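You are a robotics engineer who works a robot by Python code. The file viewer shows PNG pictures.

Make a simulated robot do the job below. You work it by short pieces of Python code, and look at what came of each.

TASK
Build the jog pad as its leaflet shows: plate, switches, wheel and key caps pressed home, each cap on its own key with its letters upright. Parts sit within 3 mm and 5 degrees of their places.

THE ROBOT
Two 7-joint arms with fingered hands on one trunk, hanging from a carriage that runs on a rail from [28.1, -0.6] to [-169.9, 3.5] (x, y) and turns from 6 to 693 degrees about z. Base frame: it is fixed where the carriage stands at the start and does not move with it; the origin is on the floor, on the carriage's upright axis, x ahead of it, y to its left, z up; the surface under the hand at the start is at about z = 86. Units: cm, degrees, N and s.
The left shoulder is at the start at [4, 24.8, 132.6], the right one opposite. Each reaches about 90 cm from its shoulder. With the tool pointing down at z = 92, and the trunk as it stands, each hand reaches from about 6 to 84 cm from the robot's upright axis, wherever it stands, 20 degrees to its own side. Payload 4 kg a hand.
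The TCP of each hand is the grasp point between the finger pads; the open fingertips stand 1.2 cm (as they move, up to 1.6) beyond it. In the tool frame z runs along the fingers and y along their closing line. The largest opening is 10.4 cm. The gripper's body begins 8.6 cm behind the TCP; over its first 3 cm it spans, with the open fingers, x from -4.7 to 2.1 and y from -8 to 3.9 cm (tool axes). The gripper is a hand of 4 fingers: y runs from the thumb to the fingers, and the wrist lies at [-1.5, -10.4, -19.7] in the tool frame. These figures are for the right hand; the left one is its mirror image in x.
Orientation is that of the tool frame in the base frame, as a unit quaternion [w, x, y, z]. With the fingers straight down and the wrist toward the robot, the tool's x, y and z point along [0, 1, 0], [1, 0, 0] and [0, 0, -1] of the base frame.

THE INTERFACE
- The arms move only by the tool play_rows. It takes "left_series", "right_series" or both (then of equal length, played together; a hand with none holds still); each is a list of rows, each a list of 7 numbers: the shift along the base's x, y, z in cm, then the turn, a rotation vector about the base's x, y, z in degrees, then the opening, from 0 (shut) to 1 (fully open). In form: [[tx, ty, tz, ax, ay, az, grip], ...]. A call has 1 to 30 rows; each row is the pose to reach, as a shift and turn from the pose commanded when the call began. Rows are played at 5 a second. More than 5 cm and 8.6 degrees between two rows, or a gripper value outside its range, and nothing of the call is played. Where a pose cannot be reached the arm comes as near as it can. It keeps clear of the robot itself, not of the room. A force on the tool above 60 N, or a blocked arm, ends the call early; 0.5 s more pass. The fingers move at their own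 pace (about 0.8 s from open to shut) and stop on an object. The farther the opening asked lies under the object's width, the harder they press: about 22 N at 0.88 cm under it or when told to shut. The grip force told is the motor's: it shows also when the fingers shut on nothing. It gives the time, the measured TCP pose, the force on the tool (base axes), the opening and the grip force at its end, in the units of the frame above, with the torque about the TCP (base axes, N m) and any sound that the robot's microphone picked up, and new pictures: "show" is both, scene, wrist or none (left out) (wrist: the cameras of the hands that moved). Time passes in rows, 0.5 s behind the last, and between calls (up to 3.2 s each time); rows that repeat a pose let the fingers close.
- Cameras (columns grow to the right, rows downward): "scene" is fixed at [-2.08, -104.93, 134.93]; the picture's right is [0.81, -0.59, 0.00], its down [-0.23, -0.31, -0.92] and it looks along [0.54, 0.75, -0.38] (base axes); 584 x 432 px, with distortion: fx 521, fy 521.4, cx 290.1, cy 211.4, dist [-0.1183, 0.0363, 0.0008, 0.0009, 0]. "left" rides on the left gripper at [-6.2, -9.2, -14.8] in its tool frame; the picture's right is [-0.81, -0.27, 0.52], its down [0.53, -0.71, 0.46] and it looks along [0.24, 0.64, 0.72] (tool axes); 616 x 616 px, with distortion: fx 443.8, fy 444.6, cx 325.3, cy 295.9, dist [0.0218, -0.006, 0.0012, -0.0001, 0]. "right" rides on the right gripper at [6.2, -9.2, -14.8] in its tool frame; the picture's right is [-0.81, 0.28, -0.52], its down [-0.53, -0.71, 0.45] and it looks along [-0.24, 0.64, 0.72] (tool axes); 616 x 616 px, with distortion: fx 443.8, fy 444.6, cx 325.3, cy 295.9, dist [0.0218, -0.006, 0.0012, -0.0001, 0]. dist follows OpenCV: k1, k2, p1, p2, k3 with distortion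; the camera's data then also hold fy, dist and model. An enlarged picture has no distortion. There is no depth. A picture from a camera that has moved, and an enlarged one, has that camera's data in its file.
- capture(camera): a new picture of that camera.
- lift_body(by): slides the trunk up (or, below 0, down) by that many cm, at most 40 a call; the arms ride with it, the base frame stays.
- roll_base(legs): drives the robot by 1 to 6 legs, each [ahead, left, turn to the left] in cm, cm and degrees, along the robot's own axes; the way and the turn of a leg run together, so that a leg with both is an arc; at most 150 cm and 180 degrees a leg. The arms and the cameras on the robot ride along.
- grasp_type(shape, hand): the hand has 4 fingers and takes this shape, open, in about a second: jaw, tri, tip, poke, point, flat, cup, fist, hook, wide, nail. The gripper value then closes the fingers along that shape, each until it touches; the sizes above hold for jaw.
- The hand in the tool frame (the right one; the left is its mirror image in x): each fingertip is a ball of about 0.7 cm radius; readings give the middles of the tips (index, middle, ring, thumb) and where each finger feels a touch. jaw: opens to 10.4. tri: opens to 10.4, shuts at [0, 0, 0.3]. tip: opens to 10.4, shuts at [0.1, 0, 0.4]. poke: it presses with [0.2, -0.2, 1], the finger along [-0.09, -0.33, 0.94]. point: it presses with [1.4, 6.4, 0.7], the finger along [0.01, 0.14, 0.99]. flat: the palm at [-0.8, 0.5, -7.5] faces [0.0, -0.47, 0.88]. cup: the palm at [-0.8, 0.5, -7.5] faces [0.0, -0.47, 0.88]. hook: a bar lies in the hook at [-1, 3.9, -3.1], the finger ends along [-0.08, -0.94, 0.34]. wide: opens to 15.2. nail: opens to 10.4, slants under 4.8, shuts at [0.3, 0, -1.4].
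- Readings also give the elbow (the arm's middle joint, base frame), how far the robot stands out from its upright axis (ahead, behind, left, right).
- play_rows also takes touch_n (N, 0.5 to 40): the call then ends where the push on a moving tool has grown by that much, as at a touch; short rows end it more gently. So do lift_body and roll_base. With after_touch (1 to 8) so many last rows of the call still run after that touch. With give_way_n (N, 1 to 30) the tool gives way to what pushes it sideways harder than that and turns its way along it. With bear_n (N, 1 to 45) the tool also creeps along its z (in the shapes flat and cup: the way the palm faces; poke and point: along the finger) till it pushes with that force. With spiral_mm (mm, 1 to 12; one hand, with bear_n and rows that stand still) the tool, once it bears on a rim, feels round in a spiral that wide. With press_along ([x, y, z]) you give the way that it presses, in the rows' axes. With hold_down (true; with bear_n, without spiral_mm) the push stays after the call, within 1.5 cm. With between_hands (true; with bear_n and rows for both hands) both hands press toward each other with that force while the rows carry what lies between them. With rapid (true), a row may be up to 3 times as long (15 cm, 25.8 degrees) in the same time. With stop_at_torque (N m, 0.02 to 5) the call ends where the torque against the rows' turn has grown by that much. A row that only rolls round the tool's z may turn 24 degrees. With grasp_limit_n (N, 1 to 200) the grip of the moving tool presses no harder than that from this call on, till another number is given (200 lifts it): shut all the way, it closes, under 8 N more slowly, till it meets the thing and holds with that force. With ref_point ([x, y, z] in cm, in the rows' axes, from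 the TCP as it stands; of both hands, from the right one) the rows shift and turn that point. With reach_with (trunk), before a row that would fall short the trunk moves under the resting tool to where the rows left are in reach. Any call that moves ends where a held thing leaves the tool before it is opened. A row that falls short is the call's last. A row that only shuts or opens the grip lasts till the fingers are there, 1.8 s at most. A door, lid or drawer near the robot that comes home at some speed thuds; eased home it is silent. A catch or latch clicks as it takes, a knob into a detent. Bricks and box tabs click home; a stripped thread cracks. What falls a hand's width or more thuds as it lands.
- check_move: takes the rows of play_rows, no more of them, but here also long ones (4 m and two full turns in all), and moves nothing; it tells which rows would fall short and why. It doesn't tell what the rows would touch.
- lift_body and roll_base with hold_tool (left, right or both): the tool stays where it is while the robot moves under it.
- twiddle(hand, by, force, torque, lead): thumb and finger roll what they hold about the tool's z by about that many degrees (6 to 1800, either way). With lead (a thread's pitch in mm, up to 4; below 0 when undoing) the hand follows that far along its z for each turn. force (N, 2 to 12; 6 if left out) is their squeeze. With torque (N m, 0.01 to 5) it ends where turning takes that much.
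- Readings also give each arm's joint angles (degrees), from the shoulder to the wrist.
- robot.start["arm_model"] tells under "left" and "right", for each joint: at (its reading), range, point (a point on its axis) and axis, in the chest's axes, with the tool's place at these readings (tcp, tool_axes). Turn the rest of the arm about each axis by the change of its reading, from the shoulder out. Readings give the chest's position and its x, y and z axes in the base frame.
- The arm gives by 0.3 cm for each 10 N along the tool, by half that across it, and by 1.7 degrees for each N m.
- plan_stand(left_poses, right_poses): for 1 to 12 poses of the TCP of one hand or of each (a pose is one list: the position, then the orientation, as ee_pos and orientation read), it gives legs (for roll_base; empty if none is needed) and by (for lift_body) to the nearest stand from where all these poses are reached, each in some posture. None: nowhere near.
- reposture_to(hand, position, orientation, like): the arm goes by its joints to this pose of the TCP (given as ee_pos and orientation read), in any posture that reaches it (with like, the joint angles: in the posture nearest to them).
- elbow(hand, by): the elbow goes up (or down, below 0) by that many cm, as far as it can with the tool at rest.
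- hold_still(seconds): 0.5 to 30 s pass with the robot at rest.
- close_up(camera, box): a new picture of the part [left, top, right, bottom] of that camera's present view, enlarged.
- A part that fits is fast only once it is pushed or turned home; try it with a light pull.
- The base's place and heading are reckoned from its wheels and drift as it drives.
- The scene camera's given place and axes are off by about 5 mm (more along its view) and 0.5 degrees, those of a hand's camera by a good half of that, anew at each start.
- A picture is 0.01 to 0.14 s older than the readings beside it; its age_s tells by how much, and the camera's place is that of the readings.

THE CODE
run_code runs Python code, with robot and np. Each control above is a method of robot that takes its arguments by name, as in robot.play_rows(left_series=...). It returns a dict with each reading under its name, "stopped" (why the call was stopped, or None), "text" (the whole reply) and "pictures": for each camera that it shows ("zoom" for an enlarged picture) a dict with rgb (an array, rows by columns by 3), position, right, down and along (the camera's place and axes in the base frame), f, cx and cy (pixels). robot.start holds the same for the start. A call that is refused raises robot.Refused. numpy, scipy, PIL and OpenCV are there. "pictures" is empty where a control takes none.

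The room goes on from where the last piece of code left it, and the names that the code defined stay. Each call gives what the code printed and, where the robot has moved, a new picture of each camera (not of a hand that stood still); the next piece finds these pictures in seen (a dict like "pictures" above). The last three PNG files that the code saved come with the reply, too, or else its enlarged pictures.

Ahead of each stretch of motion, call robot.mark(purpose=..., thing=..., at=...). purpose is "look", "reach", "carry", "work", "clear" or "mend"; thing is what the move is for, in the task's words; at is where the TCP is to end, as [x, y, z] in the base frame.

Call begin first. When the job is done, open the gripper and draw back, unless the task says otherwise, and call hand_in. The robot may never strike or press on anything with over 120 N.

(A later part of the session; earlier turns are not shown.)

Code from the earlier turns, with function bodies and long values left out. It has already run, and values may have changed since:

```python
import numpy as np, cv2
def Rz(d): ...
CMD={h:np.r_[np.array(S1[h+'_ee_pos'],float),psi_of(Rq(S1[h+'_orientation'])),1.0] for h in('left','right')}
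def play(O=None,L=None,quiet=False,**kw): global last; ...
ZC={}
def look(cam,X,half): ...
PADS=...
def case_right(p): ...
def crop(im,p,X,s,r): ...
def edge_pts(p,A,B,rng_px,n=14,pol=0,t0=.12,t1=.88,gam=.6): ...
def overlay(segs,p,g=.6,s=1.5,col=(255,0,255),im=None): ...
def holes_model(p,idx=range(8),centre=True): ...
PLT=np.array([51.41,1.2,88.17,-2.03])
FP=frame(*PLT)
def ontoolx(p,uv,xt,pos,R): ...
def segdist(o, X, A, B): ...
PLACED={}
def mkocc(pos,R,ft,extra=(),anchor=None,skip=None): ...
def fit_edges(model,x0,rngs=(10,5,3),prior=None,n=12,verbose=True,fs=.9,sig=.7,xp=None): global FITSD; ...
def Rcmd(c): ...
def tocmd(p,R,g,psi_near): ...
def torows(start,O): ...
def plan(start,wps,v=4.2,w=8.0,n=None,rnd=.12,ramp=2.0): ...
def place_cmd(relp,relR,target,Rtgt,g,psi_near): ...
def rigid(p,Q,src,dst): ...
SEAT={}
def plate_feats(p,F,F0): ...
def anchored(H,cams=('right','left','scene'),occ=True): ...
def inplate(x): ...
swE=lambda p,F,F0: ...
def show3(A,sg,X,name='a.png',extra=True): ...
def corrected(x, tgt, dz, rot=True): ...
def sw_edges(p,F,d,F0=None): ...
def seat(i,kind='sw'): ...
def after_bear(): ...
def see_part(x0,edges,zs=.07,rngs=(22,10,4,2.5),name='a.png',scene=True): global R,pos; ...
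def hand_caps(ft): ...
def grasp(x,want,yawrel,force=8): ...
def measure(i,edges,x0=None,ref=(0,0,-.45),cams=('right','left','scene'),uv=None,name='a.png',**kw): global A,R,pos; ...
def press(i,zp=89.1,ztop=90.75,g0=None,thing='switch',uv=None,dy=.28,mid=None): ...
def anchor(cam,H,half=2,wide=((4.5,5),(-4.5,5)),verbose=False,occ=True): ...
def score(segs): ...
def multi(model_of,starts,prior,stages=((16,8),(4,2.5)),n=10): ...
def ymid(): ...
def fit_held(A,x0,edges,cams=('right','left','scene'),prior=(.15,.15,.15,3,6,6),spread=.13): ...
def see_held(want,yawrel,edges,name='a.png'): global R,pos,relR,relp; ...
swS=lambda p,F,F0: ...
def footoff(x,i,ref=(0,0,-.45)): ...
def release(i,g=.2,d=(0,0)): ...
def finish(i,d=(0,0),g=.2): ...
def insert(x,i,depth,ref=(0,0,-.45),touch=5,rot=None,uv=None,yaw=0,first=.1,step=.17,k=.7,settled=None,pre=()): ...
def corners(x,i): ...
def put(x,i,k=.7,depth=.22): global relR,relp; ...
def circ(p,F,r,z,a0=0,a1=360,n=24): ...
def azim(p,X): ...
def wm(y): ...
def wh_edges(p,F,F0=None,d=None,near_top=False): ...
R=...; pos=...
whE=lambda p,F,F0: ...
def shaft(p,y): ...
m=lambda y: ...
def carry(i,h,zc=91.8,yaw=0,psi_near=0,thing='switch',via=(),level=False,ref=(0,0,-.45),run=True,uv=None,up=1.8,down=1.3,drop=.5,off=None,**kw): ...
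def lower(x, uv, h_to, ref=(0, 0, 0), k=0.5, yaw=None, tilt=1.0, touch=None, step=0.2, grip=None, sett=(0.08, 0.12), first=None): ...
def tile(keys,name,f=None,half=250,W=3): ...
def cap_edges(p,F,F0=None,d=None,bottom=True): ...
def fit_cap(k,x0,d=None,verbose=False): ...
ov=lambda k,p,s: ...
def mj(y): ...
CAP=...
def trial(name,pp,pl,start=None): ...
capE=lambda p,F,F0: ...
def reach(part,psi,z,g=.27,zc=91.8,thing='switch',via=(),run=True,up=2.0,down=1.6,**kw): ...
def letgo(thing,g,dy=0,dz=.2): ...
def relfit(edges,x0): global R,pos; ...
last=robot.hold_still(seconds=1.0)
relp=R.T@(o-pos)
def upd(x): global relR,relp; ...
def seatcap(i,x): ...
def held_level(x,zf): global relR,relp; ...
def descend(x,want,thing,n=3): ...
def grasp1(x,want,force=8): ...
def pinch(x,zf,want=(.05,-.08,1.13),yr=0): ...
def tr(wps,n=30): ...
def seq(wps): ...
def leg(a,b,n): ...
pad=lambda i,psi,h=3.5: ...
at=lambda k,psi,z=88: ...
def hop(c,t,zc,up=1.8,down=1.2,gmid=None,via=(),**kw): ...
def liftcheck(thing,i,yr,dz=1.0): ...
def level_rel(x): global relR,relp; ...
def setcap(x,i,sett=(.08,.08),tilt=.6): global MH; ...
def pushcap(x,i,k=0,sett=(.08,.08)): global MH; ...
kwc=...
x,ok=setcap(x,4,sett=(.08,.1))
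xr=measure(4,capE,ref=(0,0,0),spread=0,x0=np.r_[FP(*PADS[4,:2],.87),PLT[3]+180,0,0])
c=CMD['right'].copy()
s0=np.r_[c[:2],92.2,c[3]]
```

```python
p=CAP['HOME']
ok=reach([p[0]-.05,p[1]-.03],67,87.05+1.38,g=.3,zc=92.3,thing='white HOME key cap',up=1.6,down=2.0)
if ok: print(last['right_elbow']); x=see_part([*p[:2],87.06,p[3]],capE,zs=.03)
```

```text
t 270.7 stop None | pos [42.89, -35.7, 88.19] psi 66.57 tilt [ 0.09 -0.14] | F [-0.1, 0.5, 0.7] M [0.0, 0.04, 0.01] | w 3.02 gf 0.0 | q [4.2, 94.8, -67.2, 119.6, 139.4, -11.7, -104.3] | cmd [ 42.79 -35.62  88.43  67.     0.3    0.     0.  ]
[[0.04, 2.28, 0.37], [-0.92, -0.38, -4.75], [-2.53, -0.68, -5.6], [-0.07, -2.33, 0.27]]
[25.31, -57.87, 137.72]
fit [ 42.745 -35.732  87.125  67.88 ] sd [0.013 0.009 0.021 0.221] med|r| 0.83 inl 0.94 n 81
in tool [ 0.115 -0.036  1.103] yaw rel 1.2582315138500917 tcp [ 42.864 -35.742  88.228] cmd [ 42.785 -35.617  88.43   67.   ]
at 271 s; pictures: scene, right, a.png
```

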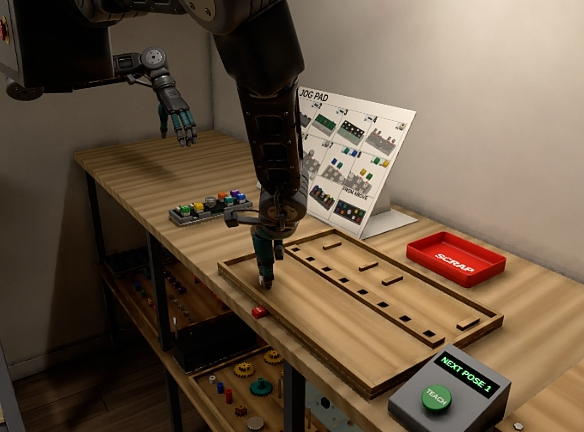

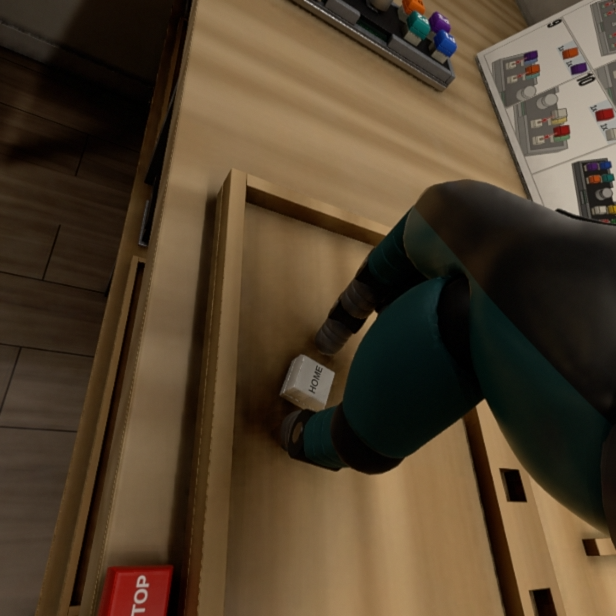

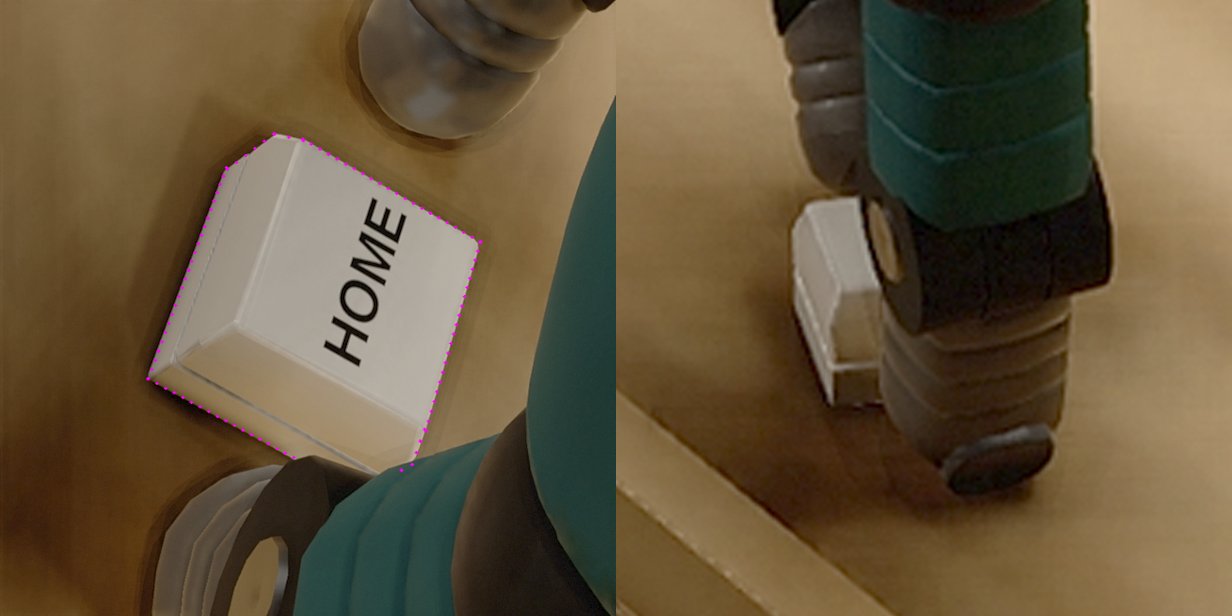

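```python
ZC['STOP_r16']=look('right',np.array([36.9,-42.0,86.8]),2)
x=pinch(x,87.06,want=(.06,-.06,1.11),yr=0)
kwc=dict(zc=92.4,yaw=180,psi_near=178,thing='white HOME key cap',ref=(0,0,0),level=True,drop=.8,up=2.2,off=np.array([.02,.12,-.12]))
relp[2]+=.04
print(carry(6,1.68,run=False,**kwc))
```

```text
correction [-0.042  0.046  0.007  1.258]
t 272.3 stop None | pos [42.83, -35.61, 88.31] psi 67.63 tilt [-0.02 -0.11] | F [-0.6, -0.2, 1.5] M [0.02, -0.03, -0.01] | w 1.12 gf 8.4 | q [4.1, 94.9, -66.8, 119.7, 138.3, -12.4, -103.9] | cmd [ 42.74 -35.57  88.44  68.26   0.     0.     0.  ]
   > right_touch: [[0.09, 0.81, 0.68], -, -, [0.04, -0.89, 0.57]]
[[0.07, 1.18, 0.42], [-0.85, -0.33, -5.15], [-2.54, -0.68, -6.08], [-0.04, -1.5, 0.3]]
fit [ 42.696 -35.803  87.156  68.665   1.488   0.813] sd [0.021 0.021 0.037 0.349 1.052 0.784] med|r| 0.25 inl 0.96 n 57
score 35
held in tool [ 0.109 -0.148  1.17 ] yaw rel 1.0229604476835448 tilt [1.488 0.813]
fit [ 42.751 -35.758  87.082  68.539] sd [0.015 0.012 0.025 0.296] med|r| 0.52 inl 0.92 n 51
in tool [ 0.076 -0.085  1.243] yaw rel 0.8970875909718643 tcp [ 42.853 -35.706  88.325] cmd [ 42.743 -35.572  88.437  68.258]
[[ 42.758 -35.454  89.41   68.591   0.      0.     -0.   ]
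 [ 42.929 -34.03   91.785  72.622   0.      0.004  -0.003]
 [ 43.247 -31.387  92.396  80.098   0.      0.011  -0.009]
 [ 43.566 -28.745  92.4    87.574   0.      0.018  -0.014]
 [ 43.884 -26.103  92.4    95.049   0.      0.024  -0.019]
 [ 44.202 -23.46   92.4   102.525   0.      0.031  -0.025]
 [ 44.52  -20.818  92.4   110.001   0.      0.038  -0.03 ]
 [ 44.839 -18.176  92.4   117.477   0.      0.045  -0.035]
 [ 45.157 -15.533  92.4   124.952   0.      0.052  -0.041]
 [ 45.475 -12.891  92.4   132.428   0.      0.059  -0.046]
 [ 45.793 -10.249  92.4   139.904   0.      0.065  -0.052]
 [ 46.111  -7.606  92.4   147.38    0.      0.072  -0.057]
 [ 46.43   -4.964  92.4   154.856   0.      0.079  -0.062]
 [ 46.748  -2.322  92.4   162.331   0.      0.086  -0.068]
 [ 47.066   0.321  92.398 169.807   0.      0.093  -0.073]
 [ 47.305   2.302  92.06  175.414   0.      0.098  -0.077]
 [ 47.375   2.889  91.323 177.073   0.      0.099  -0.078]]
True
at 272 s; pictures: scene, right, b.png, a.png
```

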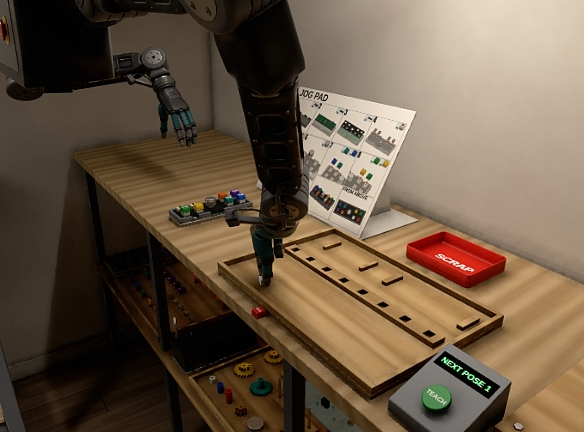

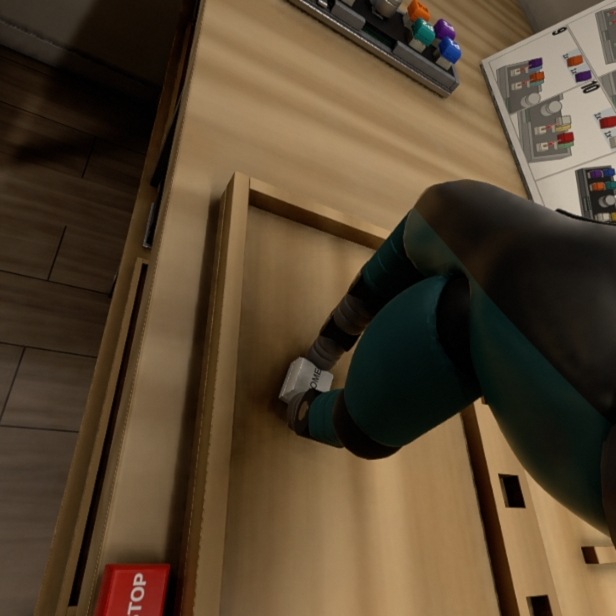

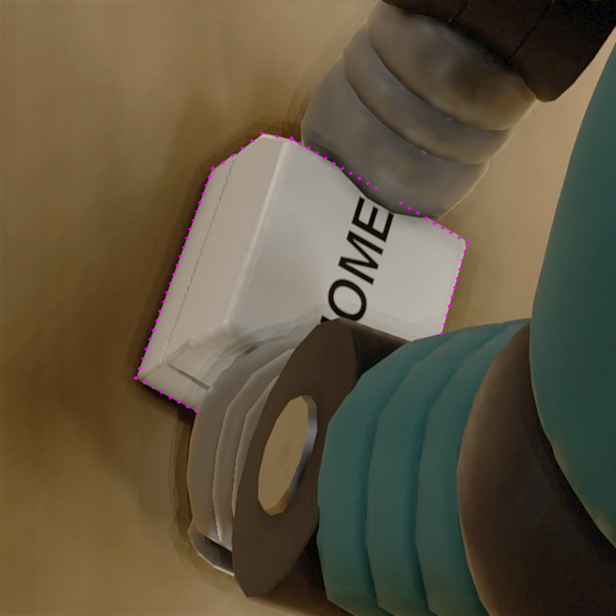

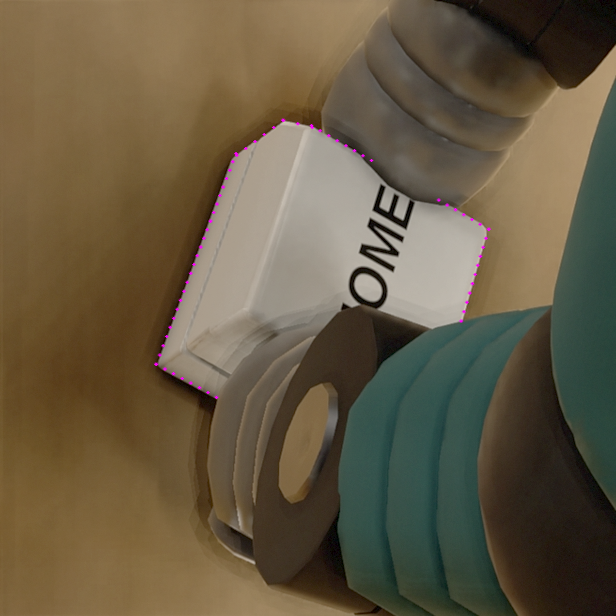

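```python
x=liftcheck('white HOME key cap',6,0)
```

```text
t 273.2 stop None | pos [42.9, -35.46, 89.01] psi 67.63 tilt [-0.02 -0.11] | F [0.2, 0.3, 0.4] M [-0.01, -0.01, 0.05] | w 1.19 gf 7.9 | q [4.2, 96.3, -66.5, 121.0, 138.0, -12.4, -102.9] | cmd [ 42.74 -35.57  89.44  68.26   0.     0.     0.  ]
   > right_touch: [[0.12, 0.77, 0.69], -, -, [0.0, -1.0, 0.44]]
[[0.07, 1.18, 0.42], [-0.84, -0.19, -5.79], [-2.51, -0.49, -6.5], [-0.04, -1.5, 0.3]]
fit [ 42.755 -35.688  87.863  68.178   1.253   0.952] sd [0.021 0.021 0.037 0.345 1.043 0.772] med|r| 0.27 inl 1.00 n 54
score 35
held in tool [ 0.093 -0.152  1.206] yaw rel 0.5905823933023839 tilt [1.253 0.952]
at 273 s; pictures: scene, right, a.png
```

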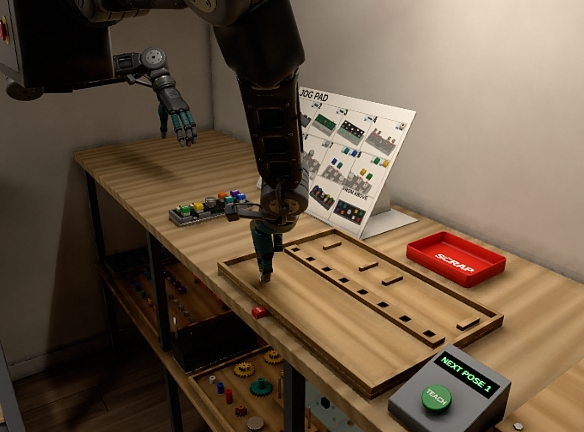

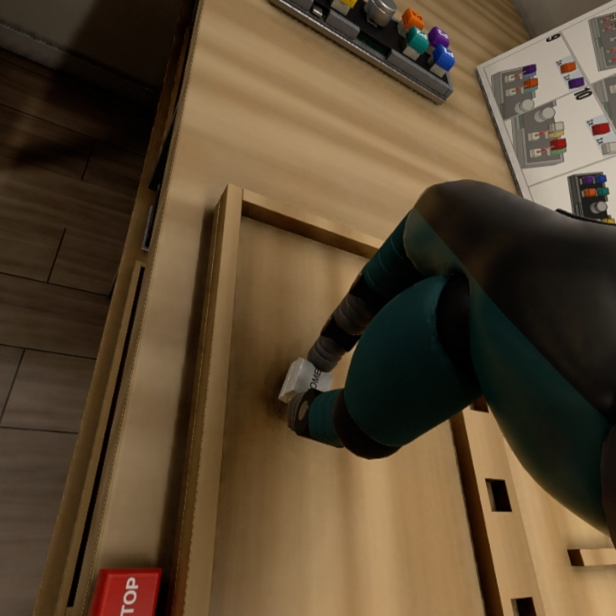

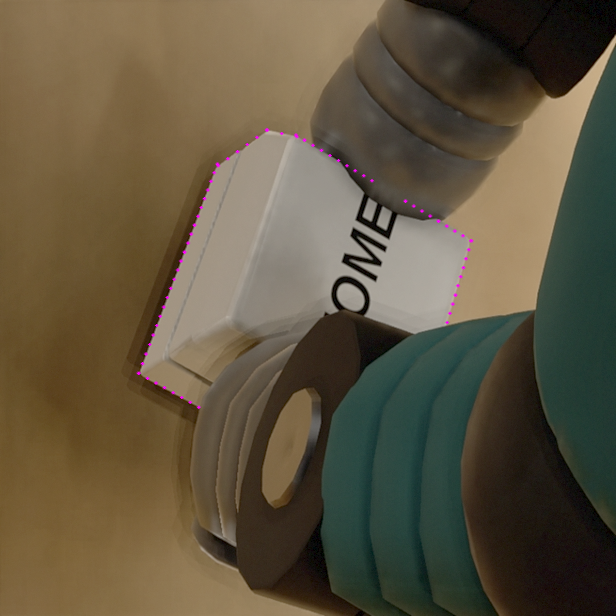

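```python
relp=R.T@(x[:3]-pos)+[-.02,.05,.08]; relR=R.T@Rz(x[3]); MH=1.7
kwc.update(zc=92.7,up=1.6,off=np.array([.02,.12,-.15]))
if carry(6,1.68,**kwc):
    print(last['right_elbow']); x=measure(6,capE,ref=(0,0,0))
```

```text
t 277.1 stop None | pos [47.41, 3.13, 91.2] psi 176.76 tilt [-0.16  0.  ] | F [0.3, 0.5, 0.2] M [0.0, 0.02, 0.02] | w 1.19 gf 8.0 | q [41.1, 11.8, -78.3, 89.9, 78.8, -97.2, -101.5] | cmd [ 47.36   2.89  91.29 177.38   0.     0.14  -0.07]
   > right_touch: [[0.11, 0.77, 0.49], -, -, [0.04, -0.78, 0.53]]
[[0.07, 1.18, 0.42], [-0.81, -0.28, -5.92], [-2.58, -0.5, -6.57], [0.07, -1.36, 0.19]]
[46.21, -29.05, 113.38]
fit [51.364  1.187 88.237 -2.075 -0.247 -0.038] sd [0.005 0.004 0.011 0.027 0.066 0.069] med|r| 0.40 inl 0.99 n 526
fit [51.392  1.309 88.223 -2.167  0.005 -0.032] sd [0.002 0.008 0.006 0.036 0.028 0.036] med|r| 0.36 inl 0.92 n 516
fit [51.312  0.949 88.219 -2.179  0.002 -0.016] sd [0.029 0.057 0.024 0.067 0.031 0.039] med|r| 0.37 inl 0.95 n 429
fit [ 47.606   2.991  89.851 177.981   0.471   1.437] sd [0.005 0.005 0.004 0.258 0.558 0.515] med|r| 0.33 inl 0.93 n 149
score 73
tcp [ 47.521   3.089  91.163 176.892   0.     -0.346  -0.07 ] true-cmd [ 0.164  0.203 -0.123]
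in tool [ 0.095 -0.098  1.311] | in plate [  -3.865    1.655    1.681 -179.989    0.471    1.437] | FOOT off [0.125 0.065 1.681]
at 277 s; pictures: scene, right, a.png
```

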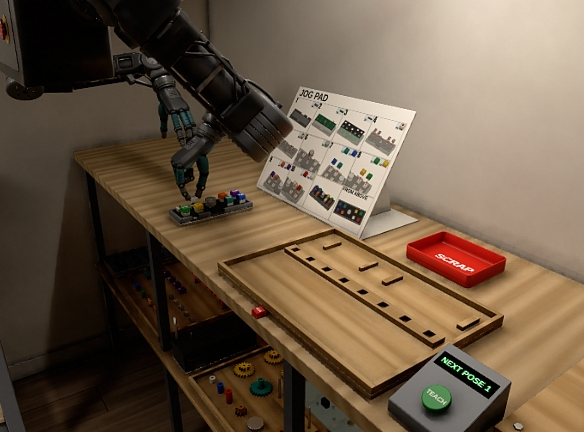

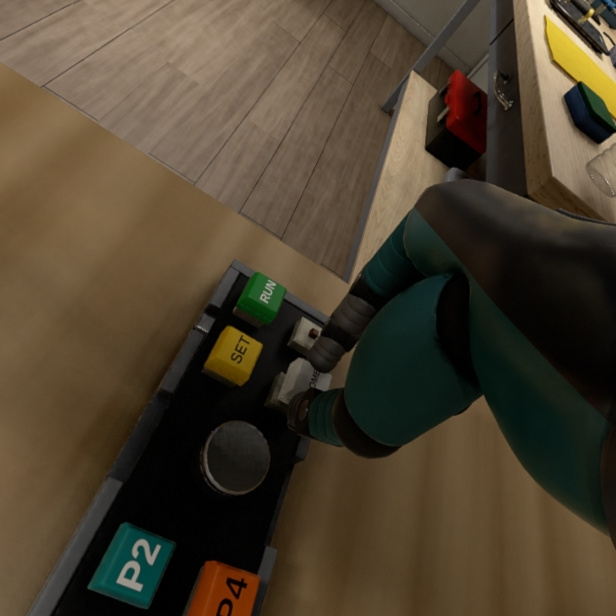

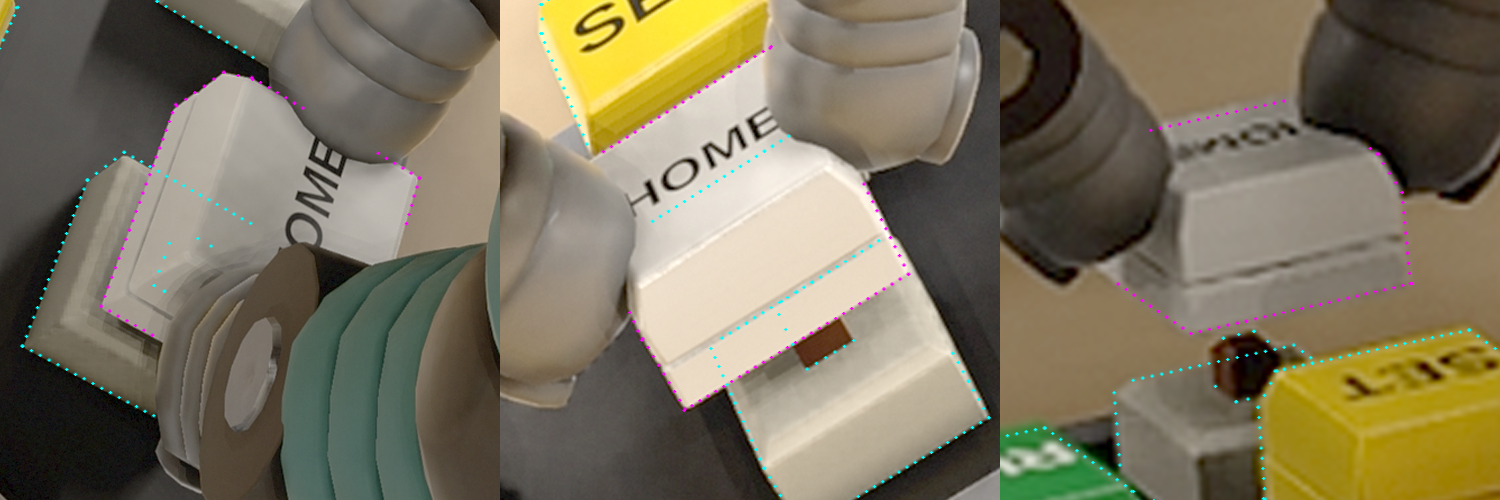

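```python
x,ok=setcap(x,6,sett=(.03,.07))
```

```text
shift [-0.054 -0.014  0.002 -0.003  0.    -0.291 -0.859]
t 277.9 stop None | pos [47.33, 3.03, 90.8] psi 176.68 tilt [-0.38  0.74] | F [0.2, 0.2, 0.0] M [-0.01, 0.0, 0.02] | w 1.19 gf 7.8 | q [40.7, 12.3, -78.2, 90.0, 78.7, -96.5, -102.3] | cmd [ 47.3    2.87  90.97 177.38   0.    -0.15  -0.93]
   > right_touch: [[0.11, 0.78, 0.49], -, -, [-0.06, -0.88, 0.46]]
[[0.07, 1.18, 0.42], [-0.81, -0.28, -5.92], [-2.58, -0.5, -6.57], [0.07, -1.36, 0.19]]
fit [51.406  1.139 88.26  -2.13  -0.179 -0.003] sd [0.006 0.004 0.012 0.029 0.067 0.07 ] med|r| 0.41 inl 0.99 n 497
fit [51.406  1.329 88.225 -2.188 -0.008 -0.035] sd [0.002 0.008 0.006 0.036 0.028 0.037] med|r| 0.39 inl 0.93 n 514
fit [51.312  0.948 88.219 -2.171  0.    -0.014] sd [0.029 0.057 0.024 0.067 0.031 0.039] med|r| 0.37 inl 0.95 n 429
fit [ 47.507   2.904  89.469 177.795   0.289   0.488] sd [0.005 0.005 0.005 0.26  0.564 0.511] med|r| 0.36 inl 0.95 n 148
score 76
tcp [ 47.422   2.988  90.776 176.844   0.     -0.579  -0.749] true-cmd [ 0.119  0.116 -0.19 ]
in tool [ 0.096 -0.103  1.304] | in plate [ -3.961   1.565   1.299 179.825   0.289   0.488] | FOOT off [ 0.029 -0.025  1.299]
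shift [-0.029  0.026  0.     0.133  0.     0.    -0.   ]
t 279.4 stop None | pos [47.43, 2.93, 90.29] psi 177.25 tilt [-0.38  0.9 ] | F [1.2, -0.1, 5.0] M [0.01, 0.01, 0.02] | w 1.23 gf 7.7 | q [40.5, 12.0, -78.6, 89.1, 78.4, -96.3, -103.3] | cmd [ 47.27   2.9   90.29 177.51   0.    -0.15  -0.93]
   > right_touch: [[0.13, 0.81, 0.56], -, -, [0.07, -0.87, 0.51]]
   > heard: snap
[[0.07, 1.18, 0.42], [-0.81, -0.28, -5.92], [-2.58, -0.5, -6.57], [0.07, -1.36, 0.19]]
fit [51.422  1.063 88.25  -2.099 -0.139  0.052] sd [0.005 0.004 0.011 0.031 0.07  0.074] med|r| 0.46 inl 0.99 n 470
fit [51.365  1.315 88.216 -2.186 -0.022 -0.037] sd [0.002 0.008 0.006 0.036 0.029 0.037] med|r| 0.37 inl 0.94 n 494
fit [51.308  0.942 88.22  -2.151 -0.007 -0.014] sd [0.029 0.057 0.024 0.067 0.031 0.039] med|r| 0.35 inl 0.95 n 427
fit [ 47.491   2.937  89.043 178.038   0.258   1.101] sd [0.006 0.005 0.005 0.271 0.584 0.55 ] med|r| 0.29 inl 0.98 n 137
score 70
tcp [ 47.449   3.039  90.274 177.347   0.     -0.517  -0.795] true-cmd [ 0.175  0.14  -0.012]
in tool [ 0.117 -0.058  1.229] | in plate [  -3.978    1.597    0.873 -179.932    0.258    1.101] | FOOT off [0.012 0.007 0.873]
snap True ok True
at 279 s; pictures: scene, right, b.png, a.png
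```

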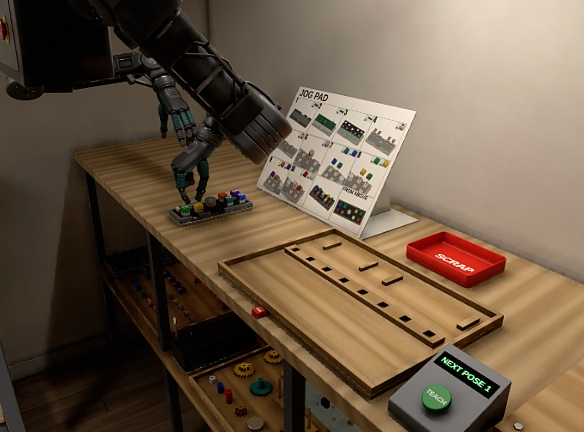

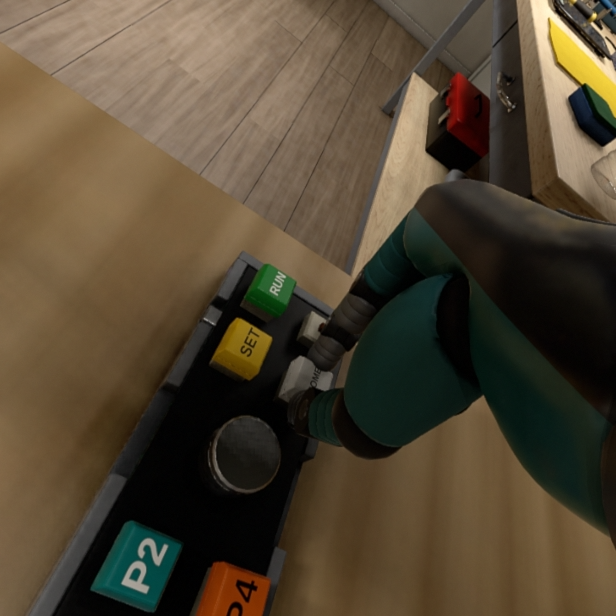

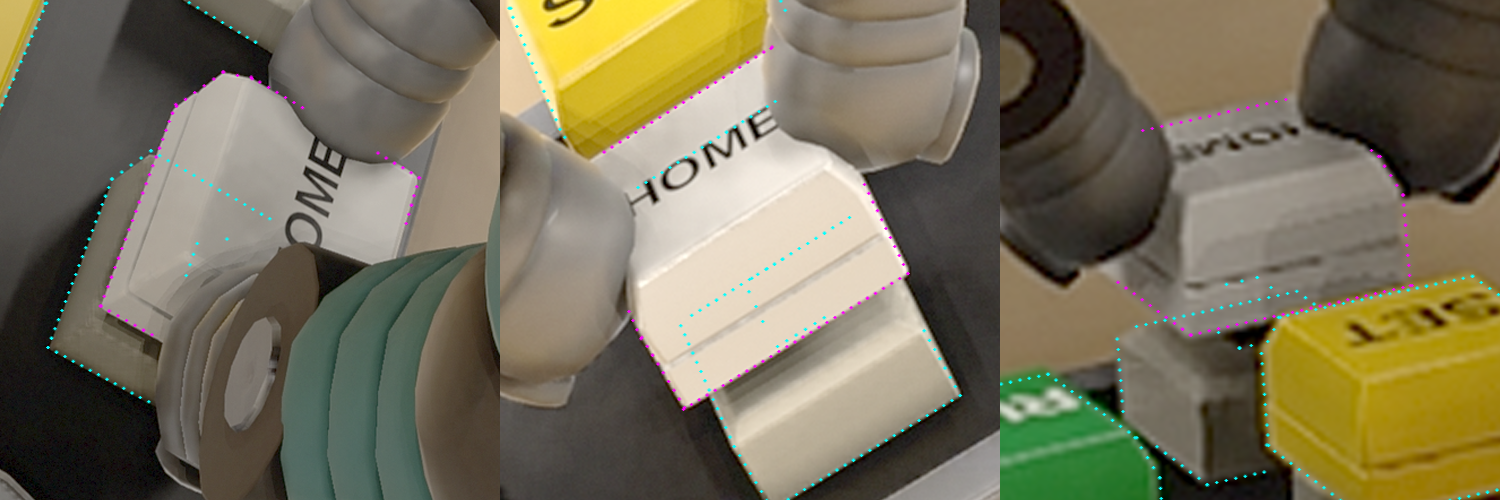

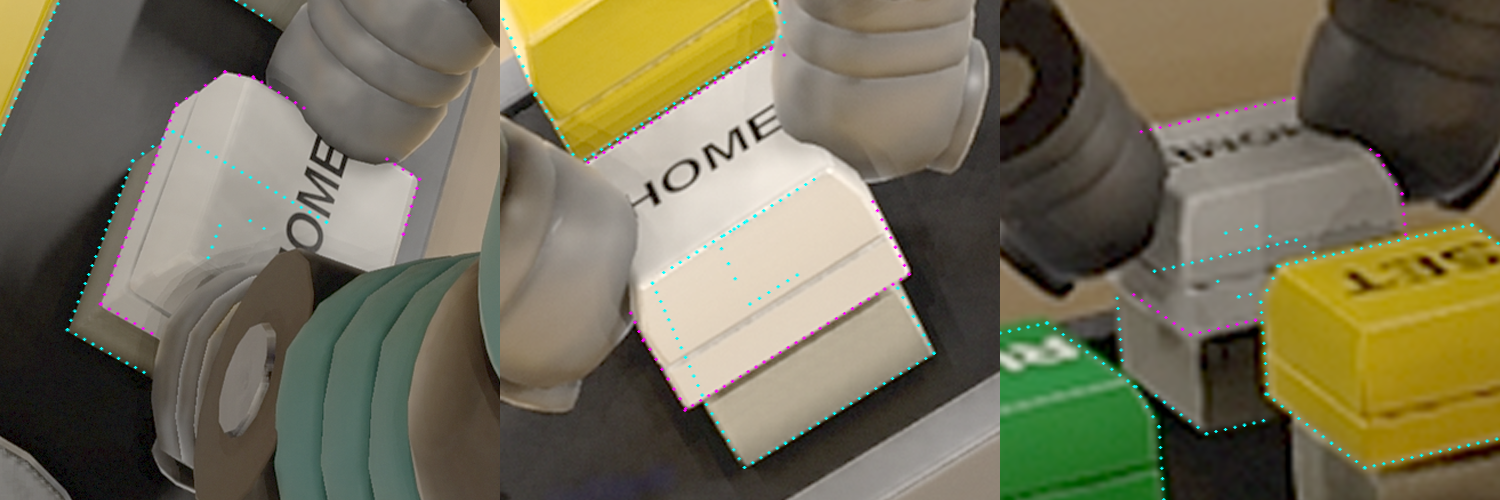

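```python
letgo('white HOME key cap',.23,dy=0,dz=.35)
xr=measure(6,capE,ref=(0,0,0),spread=0,x0=x,name='b.png'); seatcap(6,xr)
p=CAP['STOP']
ok=reach([p[0]-.1,p[1]-.03],86.6,89.8,g=.29,zc=92.3,thing='red STOP key cap',up=1.6,down=1.0)
if ok: print(last['right_elbow']); x=see_part([*p[:2],86.16,p[3]],capE,zs=.04)
```

```text
t 280.2 stop None | pos [47.4, 3.08, 90.36] psi 177.25 tilt [-0.38  0.9 ] | F [-0.4, 0.4, -0.2] M [0.01, 0.0, 0.0] | w 2.01 gf 0.1 | q [40.5, 12.2, -78.5, 89.6, 78.5, -96.4, -103.0] | cmd [ 47.27   2.9   90.64 177.51   0.23  -0.15  -0.93]
[[0.01, 1.69, 0.47], [-0.81, -0.28, -5.92], [-2.58, -0.5, -6.57], [-0.04, -1.97, 0.27]]
fit [51.473  1.167 88.204 -2.088 -0.07   0.042] sd [0.006 0.005 0.012 0.032 0.073 0.08 ] med|r| 0.44 inl 0.98 n 441
fit [51.407  1.322 88.216 -2.18  -0.011 -0.035] sd [0.002 0.008 0.006 0.035 0.028 0.037] med|r| 0.31 inl 0.94 n 463
fit [51.318  0.955 88.214 -2.161 -0.002 -0.013] sd [0.029 0.057 0.025 0.067 0.031 0.039] med|r| 0.39 inl 0.94 n 429
fit [ 47.49    2.939  89.046 178.11   -0.288   0.96 ] sd [0.004 0.004 0.004 0.216 0.509 0.436] med|r| 0.48 inl 0.90 n 218
score 96
tcp [ 47.362   2.93   90.416 177.324   0.     -0.431  -0.78 ] true-cmd [ 0.088  0.032 -0.221]
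in tool [ 0.004 -0.137  1.369] | in plate [  -3.98     1.599    0.876 -179.86    -0.288    0.96 ] | FOOT off [0.01  0.009 0.876]
t 283.5 stop None | pos [36.88, -42.53, 89.65] psi 86.10 tilt [0.01 0.23] | F [0.4, -0.2, 0.0] M [0.01, 0.0, 0.0] | w 2.93 gf 0.1 | q [11.6, 101.8, -78.1, 114.1, 150.1, -30.3, -134.3] | cmd [ 36.87 -42.64  89.8   86.6    0.29   0.     0.  ]
[[-0.04, 2.23, 0.4], [-0.86, -0.3, -4.72], [-2.52, -0.81, -5.57], [0.05, -2.21, 0.28]]
[24.09, -57.49, 141.34]
fit [ 36.882 -42.803  86.209  86.047] sd [0.01  0.014 0.028 0.294] med|r| 0.53 inl 0.97 n 71
in tool [-0.024 -0.176  3.469] yaw rel -0.12441572645971632 tcp [ 36.872 -42.635  89.679] cmd [ 36.866 -42.643  89.8    86.6  ]
at 283 s; pictures: scene, right, b.png, a.png
```

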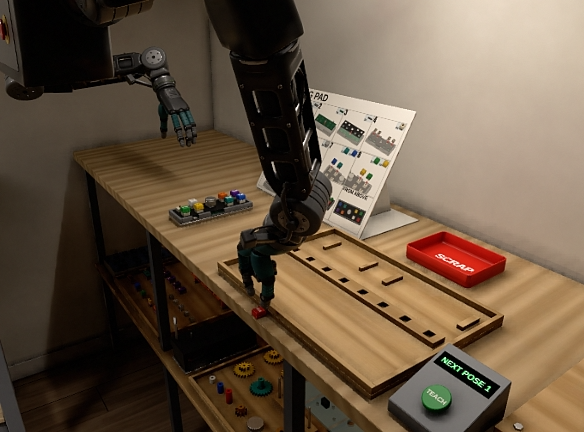

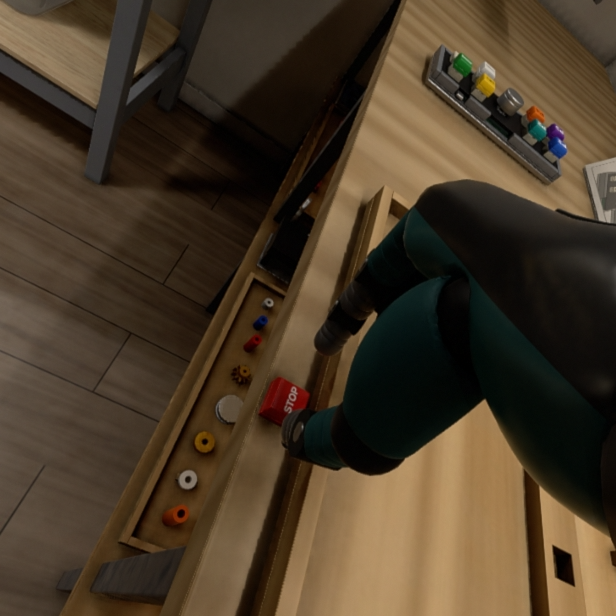

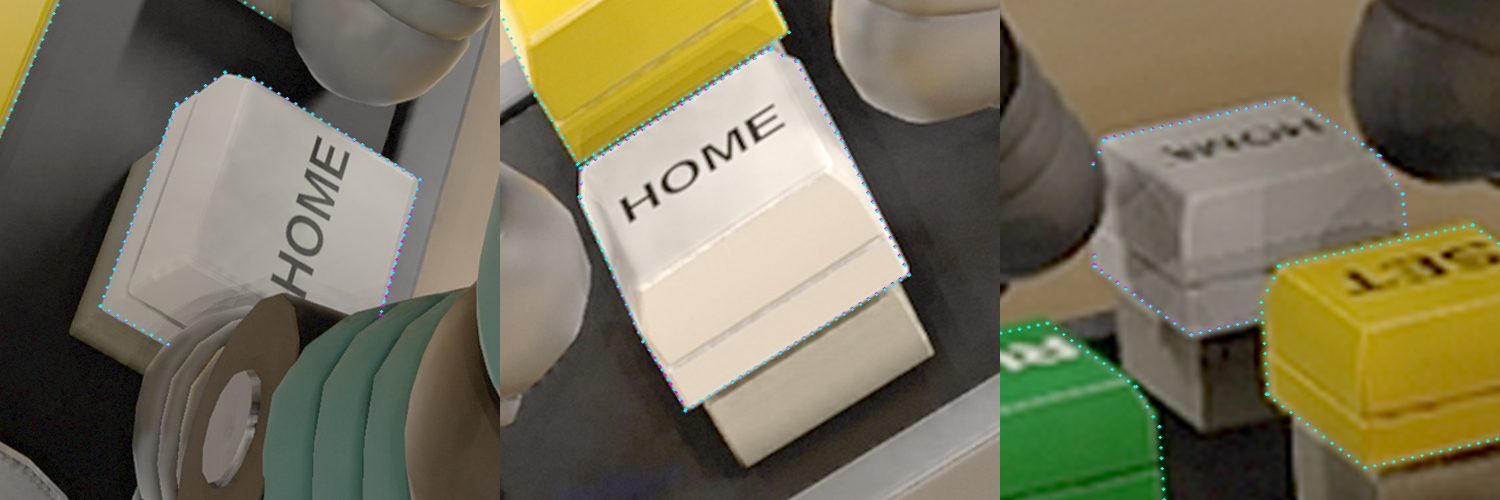

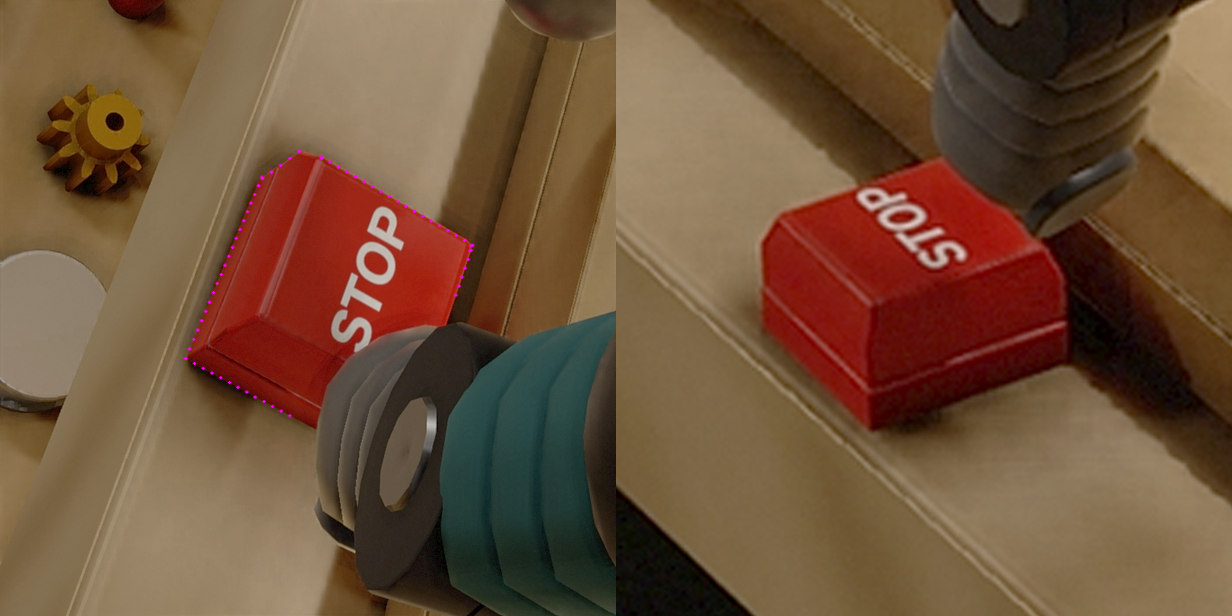

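```python
descend(x,[.05,-.07,1.16],'red STOP key cap',n=4)
x=see_part([x[0],x[1],86.16,x[3]],capE,zs=.03)
```

```text
t 284.9 stop None | pos [36.89, -42.61, 87.21] psi 86.33 tilt [-0.11  0.23] | F [0.7, 0.4, -0.4] M [0.01, 0.0, -0.02] | w 2.93 gf 0.2 | q [11.4, 98.0, -78.8, 110.4, 149.7, -30.0, -135.1] | cmd [ 36.93 -42.75  87.49  86.48   0.29   0.     0.  ]
[[-0.04, 2.23, 0.4], [-0.86, -0.3, -4.72], [-2.52, -0.81, -5.57], [0.05, -2.21, 0.28]]
fit [ 36.835 -42.758  86.21   86.49 ] sd [0.01  0.015 0.024 0.3  ] med|r| 0.63 inl 0.94 n 69
in tool [ 0.049 -0.076  1.102] yaw rel 0.18065276200775315 tcp [ 36.89  -42.689  87.312] cmd [ 36.932 -42.748  87.491  86.476]
at 285 s; pictures: scene, right, a.png
```

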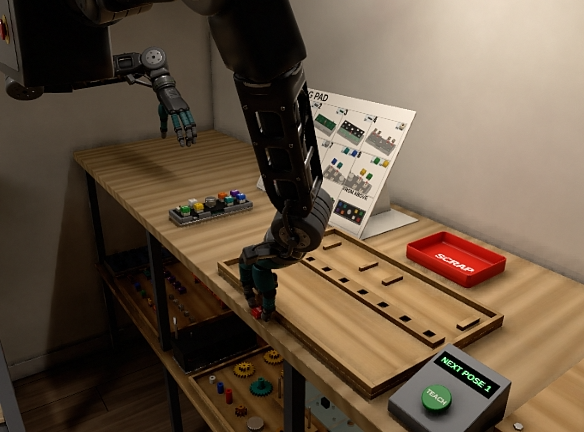

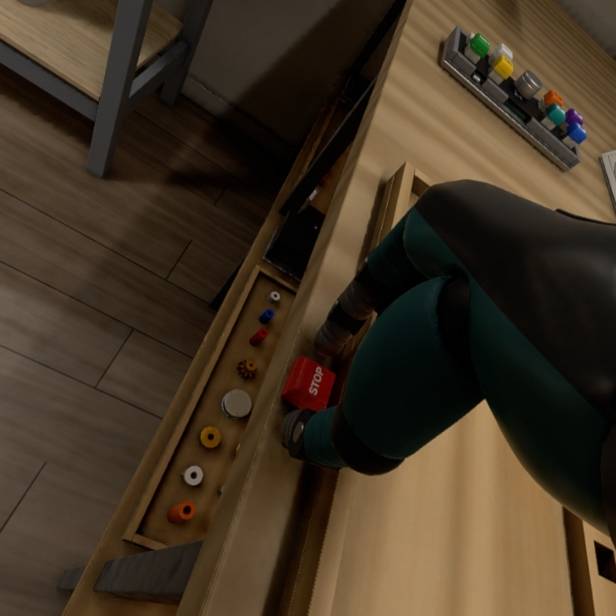

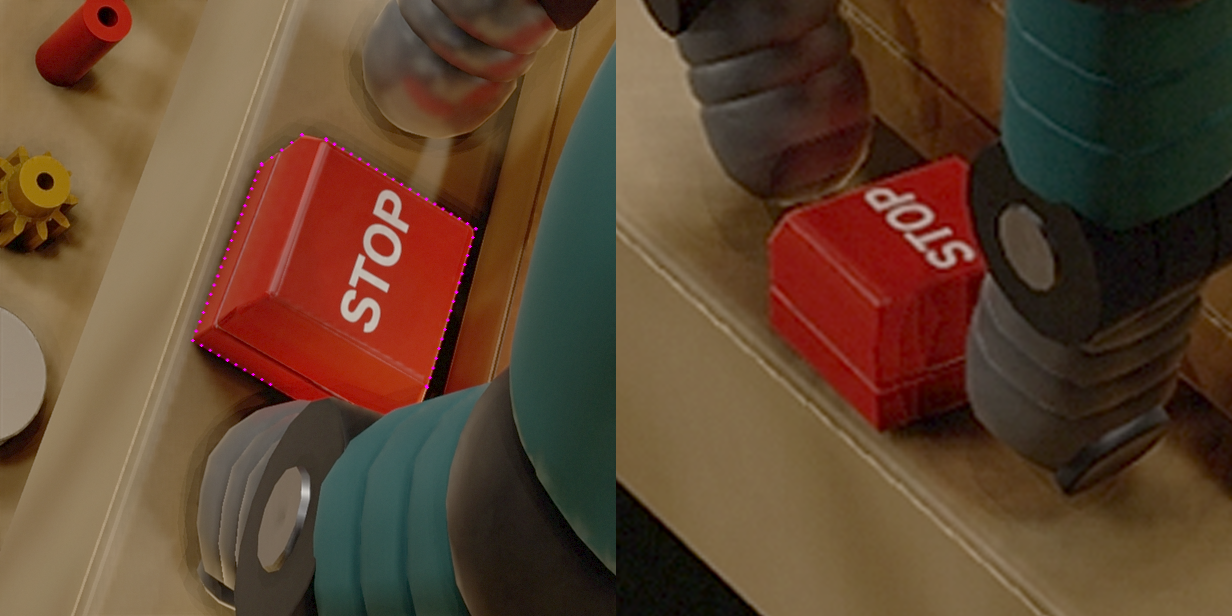

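```python
c=CMD['right'].copy(); c[4]=0
play(np.array([c]),grasp_limit_n=8); print(last['right_fingertips'])
y=see_held([.05,-.08,1.12],0,capE,name='b.png'); x=held_level(y,86.17)
relp[2]+=.04
kwc=dict(zc=92.6,yaw=180,psi_near=178,thing='red STOP key cap',ref=(0,0,0),level=True,drop=.8,up=2.9,off=np.array([.08,.12,-.15]))
print(carry(7,1.68,run=False,**kwc))
```

```text
t 286.4 stop None | pos [36.88, -42.63, 87.26] psi 86.33 tilt [-0.11  0.23] | F [-0.3, -0.9, 2.8] M [-0.04, 0.03, 0.02] | w 1.06 gf 7.8 | q [11.3, 98.0, -78.7, 110.5, 149.7, -30.0, -135.1] | cmd [ 36.93 -42.75  87.49  86.48   0.     0.     0.  ]
   > right_touch: [[0.14, 0.66, 0.49], -, -, [0.0, -1.08, 0.51]]
[[0.2, 1.1, 0.43], [-0.9, -0.44, -5.24], [-2.52, -0.78, -5.95], [0.03, -1.6, 0.24]]
fit [ 36.802 -42.948  86.183  87.358   0.78    1.457] sd [0.017 0.033 0.046 0.409 1.176 0.857] med|r| 0.21 inl 0.96 n 56
score 35
held in tool [ 0.092 -0.25   1.106] yaw rel 1.0569714997357949 tilt [0.78  1.457]
fit [ 36.814 -42.938  86.18   87.038] sd [0.01  0.016 0.025 0.326] med|r| 0.46 inl 0.96 n 56
in tool [ 0.081 -0.239  1.109] yaw rel 0.7371304646542285 tcp [ 36.911 -42.709  87.29 ] cmd [ 36.932 -42.748  87.491  86.476]
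[[ 36.938 -42.703  88.477  86.564   0.     -0.      0.   ]
 [ 37.078 -41.768  91.231  88.417   0.     -0.004   0.002]
 [ 37.6   -38.279  92.583  95.336   0.     -0.019   0.009]
 [ 38.168 -34.484  92.6   102.862   0.     -0.035   0.017]
 [ 38.736 -30.688  92.6   110.387   0.     -0.052   0.024]
 [ 39.304 -26.893  92.6   117.912   0.     -0.068   0.032]
 [ 39.872 -23.098  92.6   125.438   0.     -0.084   0.039]
 [ 40.44  -19.302  92.6   132.963   0.     -0.101   0.047]
 [ 41.008 -15.507  92.6   140.488   0.     -0.117   0.054]
 [ 41.576 -11.712  92.6   148.014   0.     -0.133   0.062]
 [ 42.144  -7.917  92.6   155.539   0.     -0.15    0.07 ]
 [ 42.712  -4.121  92.6   163.065   0.     -0.166   0.077]
 [ 43.28   -0.326  92.591 170.59    0.     -0.182   0.085]
 [ 43.694   2.445  92.008 176.084   0.     -0.194   0.09 ]
 [ 43.781   3.024  91.22  177.233   0.     -0.197   0.091]]
True
at 286 s; pictures: scene, right, b.png, a.png
```

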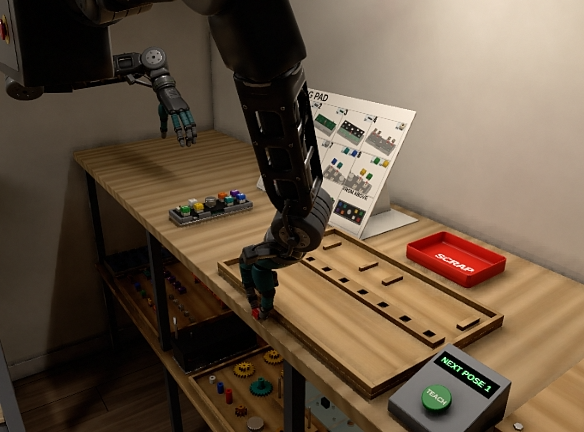

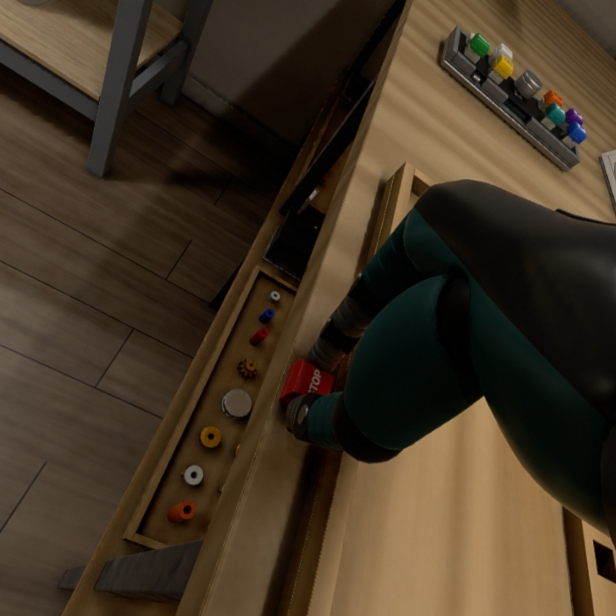

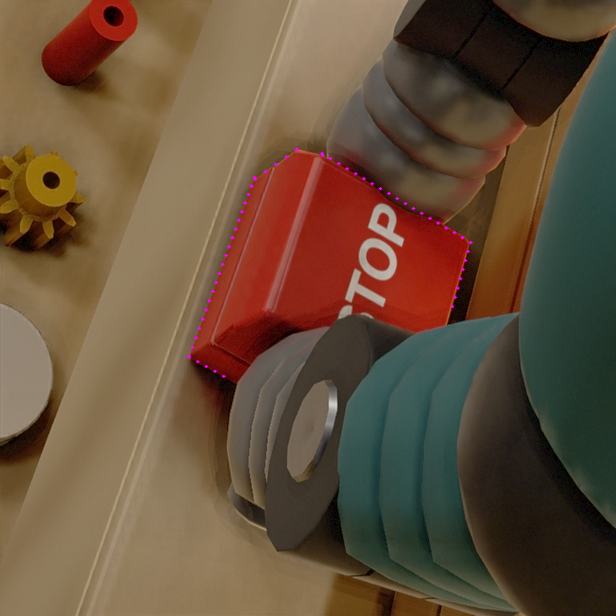

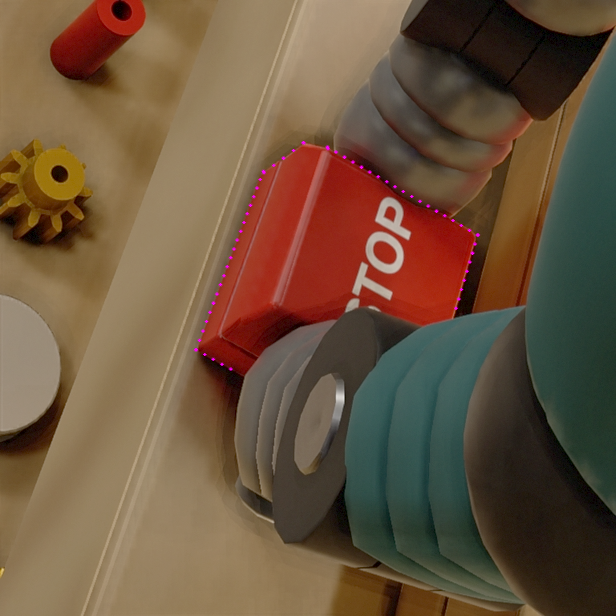

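```python
MH=1.7
if carry(7,1.68,**kwc):
    print(last['right_elbow']); x=measure(7,capE,ref=(0,0,0))
```

```text
t 290.0 stop None | pos [43.85, 3.4, 91.16] psi 176.84 tilt [-0.16  0.  ] | F [0.6, 0.1, 0.0] M [-0.01, -0.02, -0.02] | w 1.0 gf 7.8 | q [36.6, 12.7, -77.8, 95.7, 75.3, -98.0, -97.5] | cmd [ 43.78   3.02  91.22 177.23   0.    -0.2    0.09]
   > right_touch: [[0.16, 0.66, 0.58], -, -, [0.06, -1.0, 0.45]]
[[0.2, 1.1, 0.43], [-0.89, -0.13, -5.9], [-2.57, -0.35, -6.66], [0.03, -1.6, 0.24]]
[44.1, -29.55, 111.95]
fit [51.509  1.176 88.26  -2.241 -0.115  0.042] sd [0.007 0.007 0.017 0.054 0.084 0.079] med|r| 0.51 inl 0.97 n 413
fit [51.396  1.294 88.232 -2.131  0.017 -0.05 ] sd [0.002 0.008 0.006 0.032 0.026 0.035] med|r| 0.39 inl 0.96 n 555
fit [51.296  0.924 88.228 -2.155 -0.004 -0.013] sd [0.029 0.057 0.024 0.069 0.032 0.039] med|r| 0.43 inl 0.95 n 434
fit [ 43.984   3.172  89.824 178.98    1.687  -0.29 ] sd [0.005 0.005 0.005 0.276 0.59  0.502] med|r| 0.48 inl 0.86 n 164
score 72
tcp [ 43.766   3.258  91.102 177.145   0.     -0.277   0.048] true-cmd [-0.015  0.234 -0.118]
in tool [ 0.073 -0.229  1.278] | in plate [  -7.491    1.708    1.654 -178.99     1.687   -0.29 ] | FOOT off [-0.111  0.118  1.654]
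at 290 s; pictures: scene, right, a.png
```

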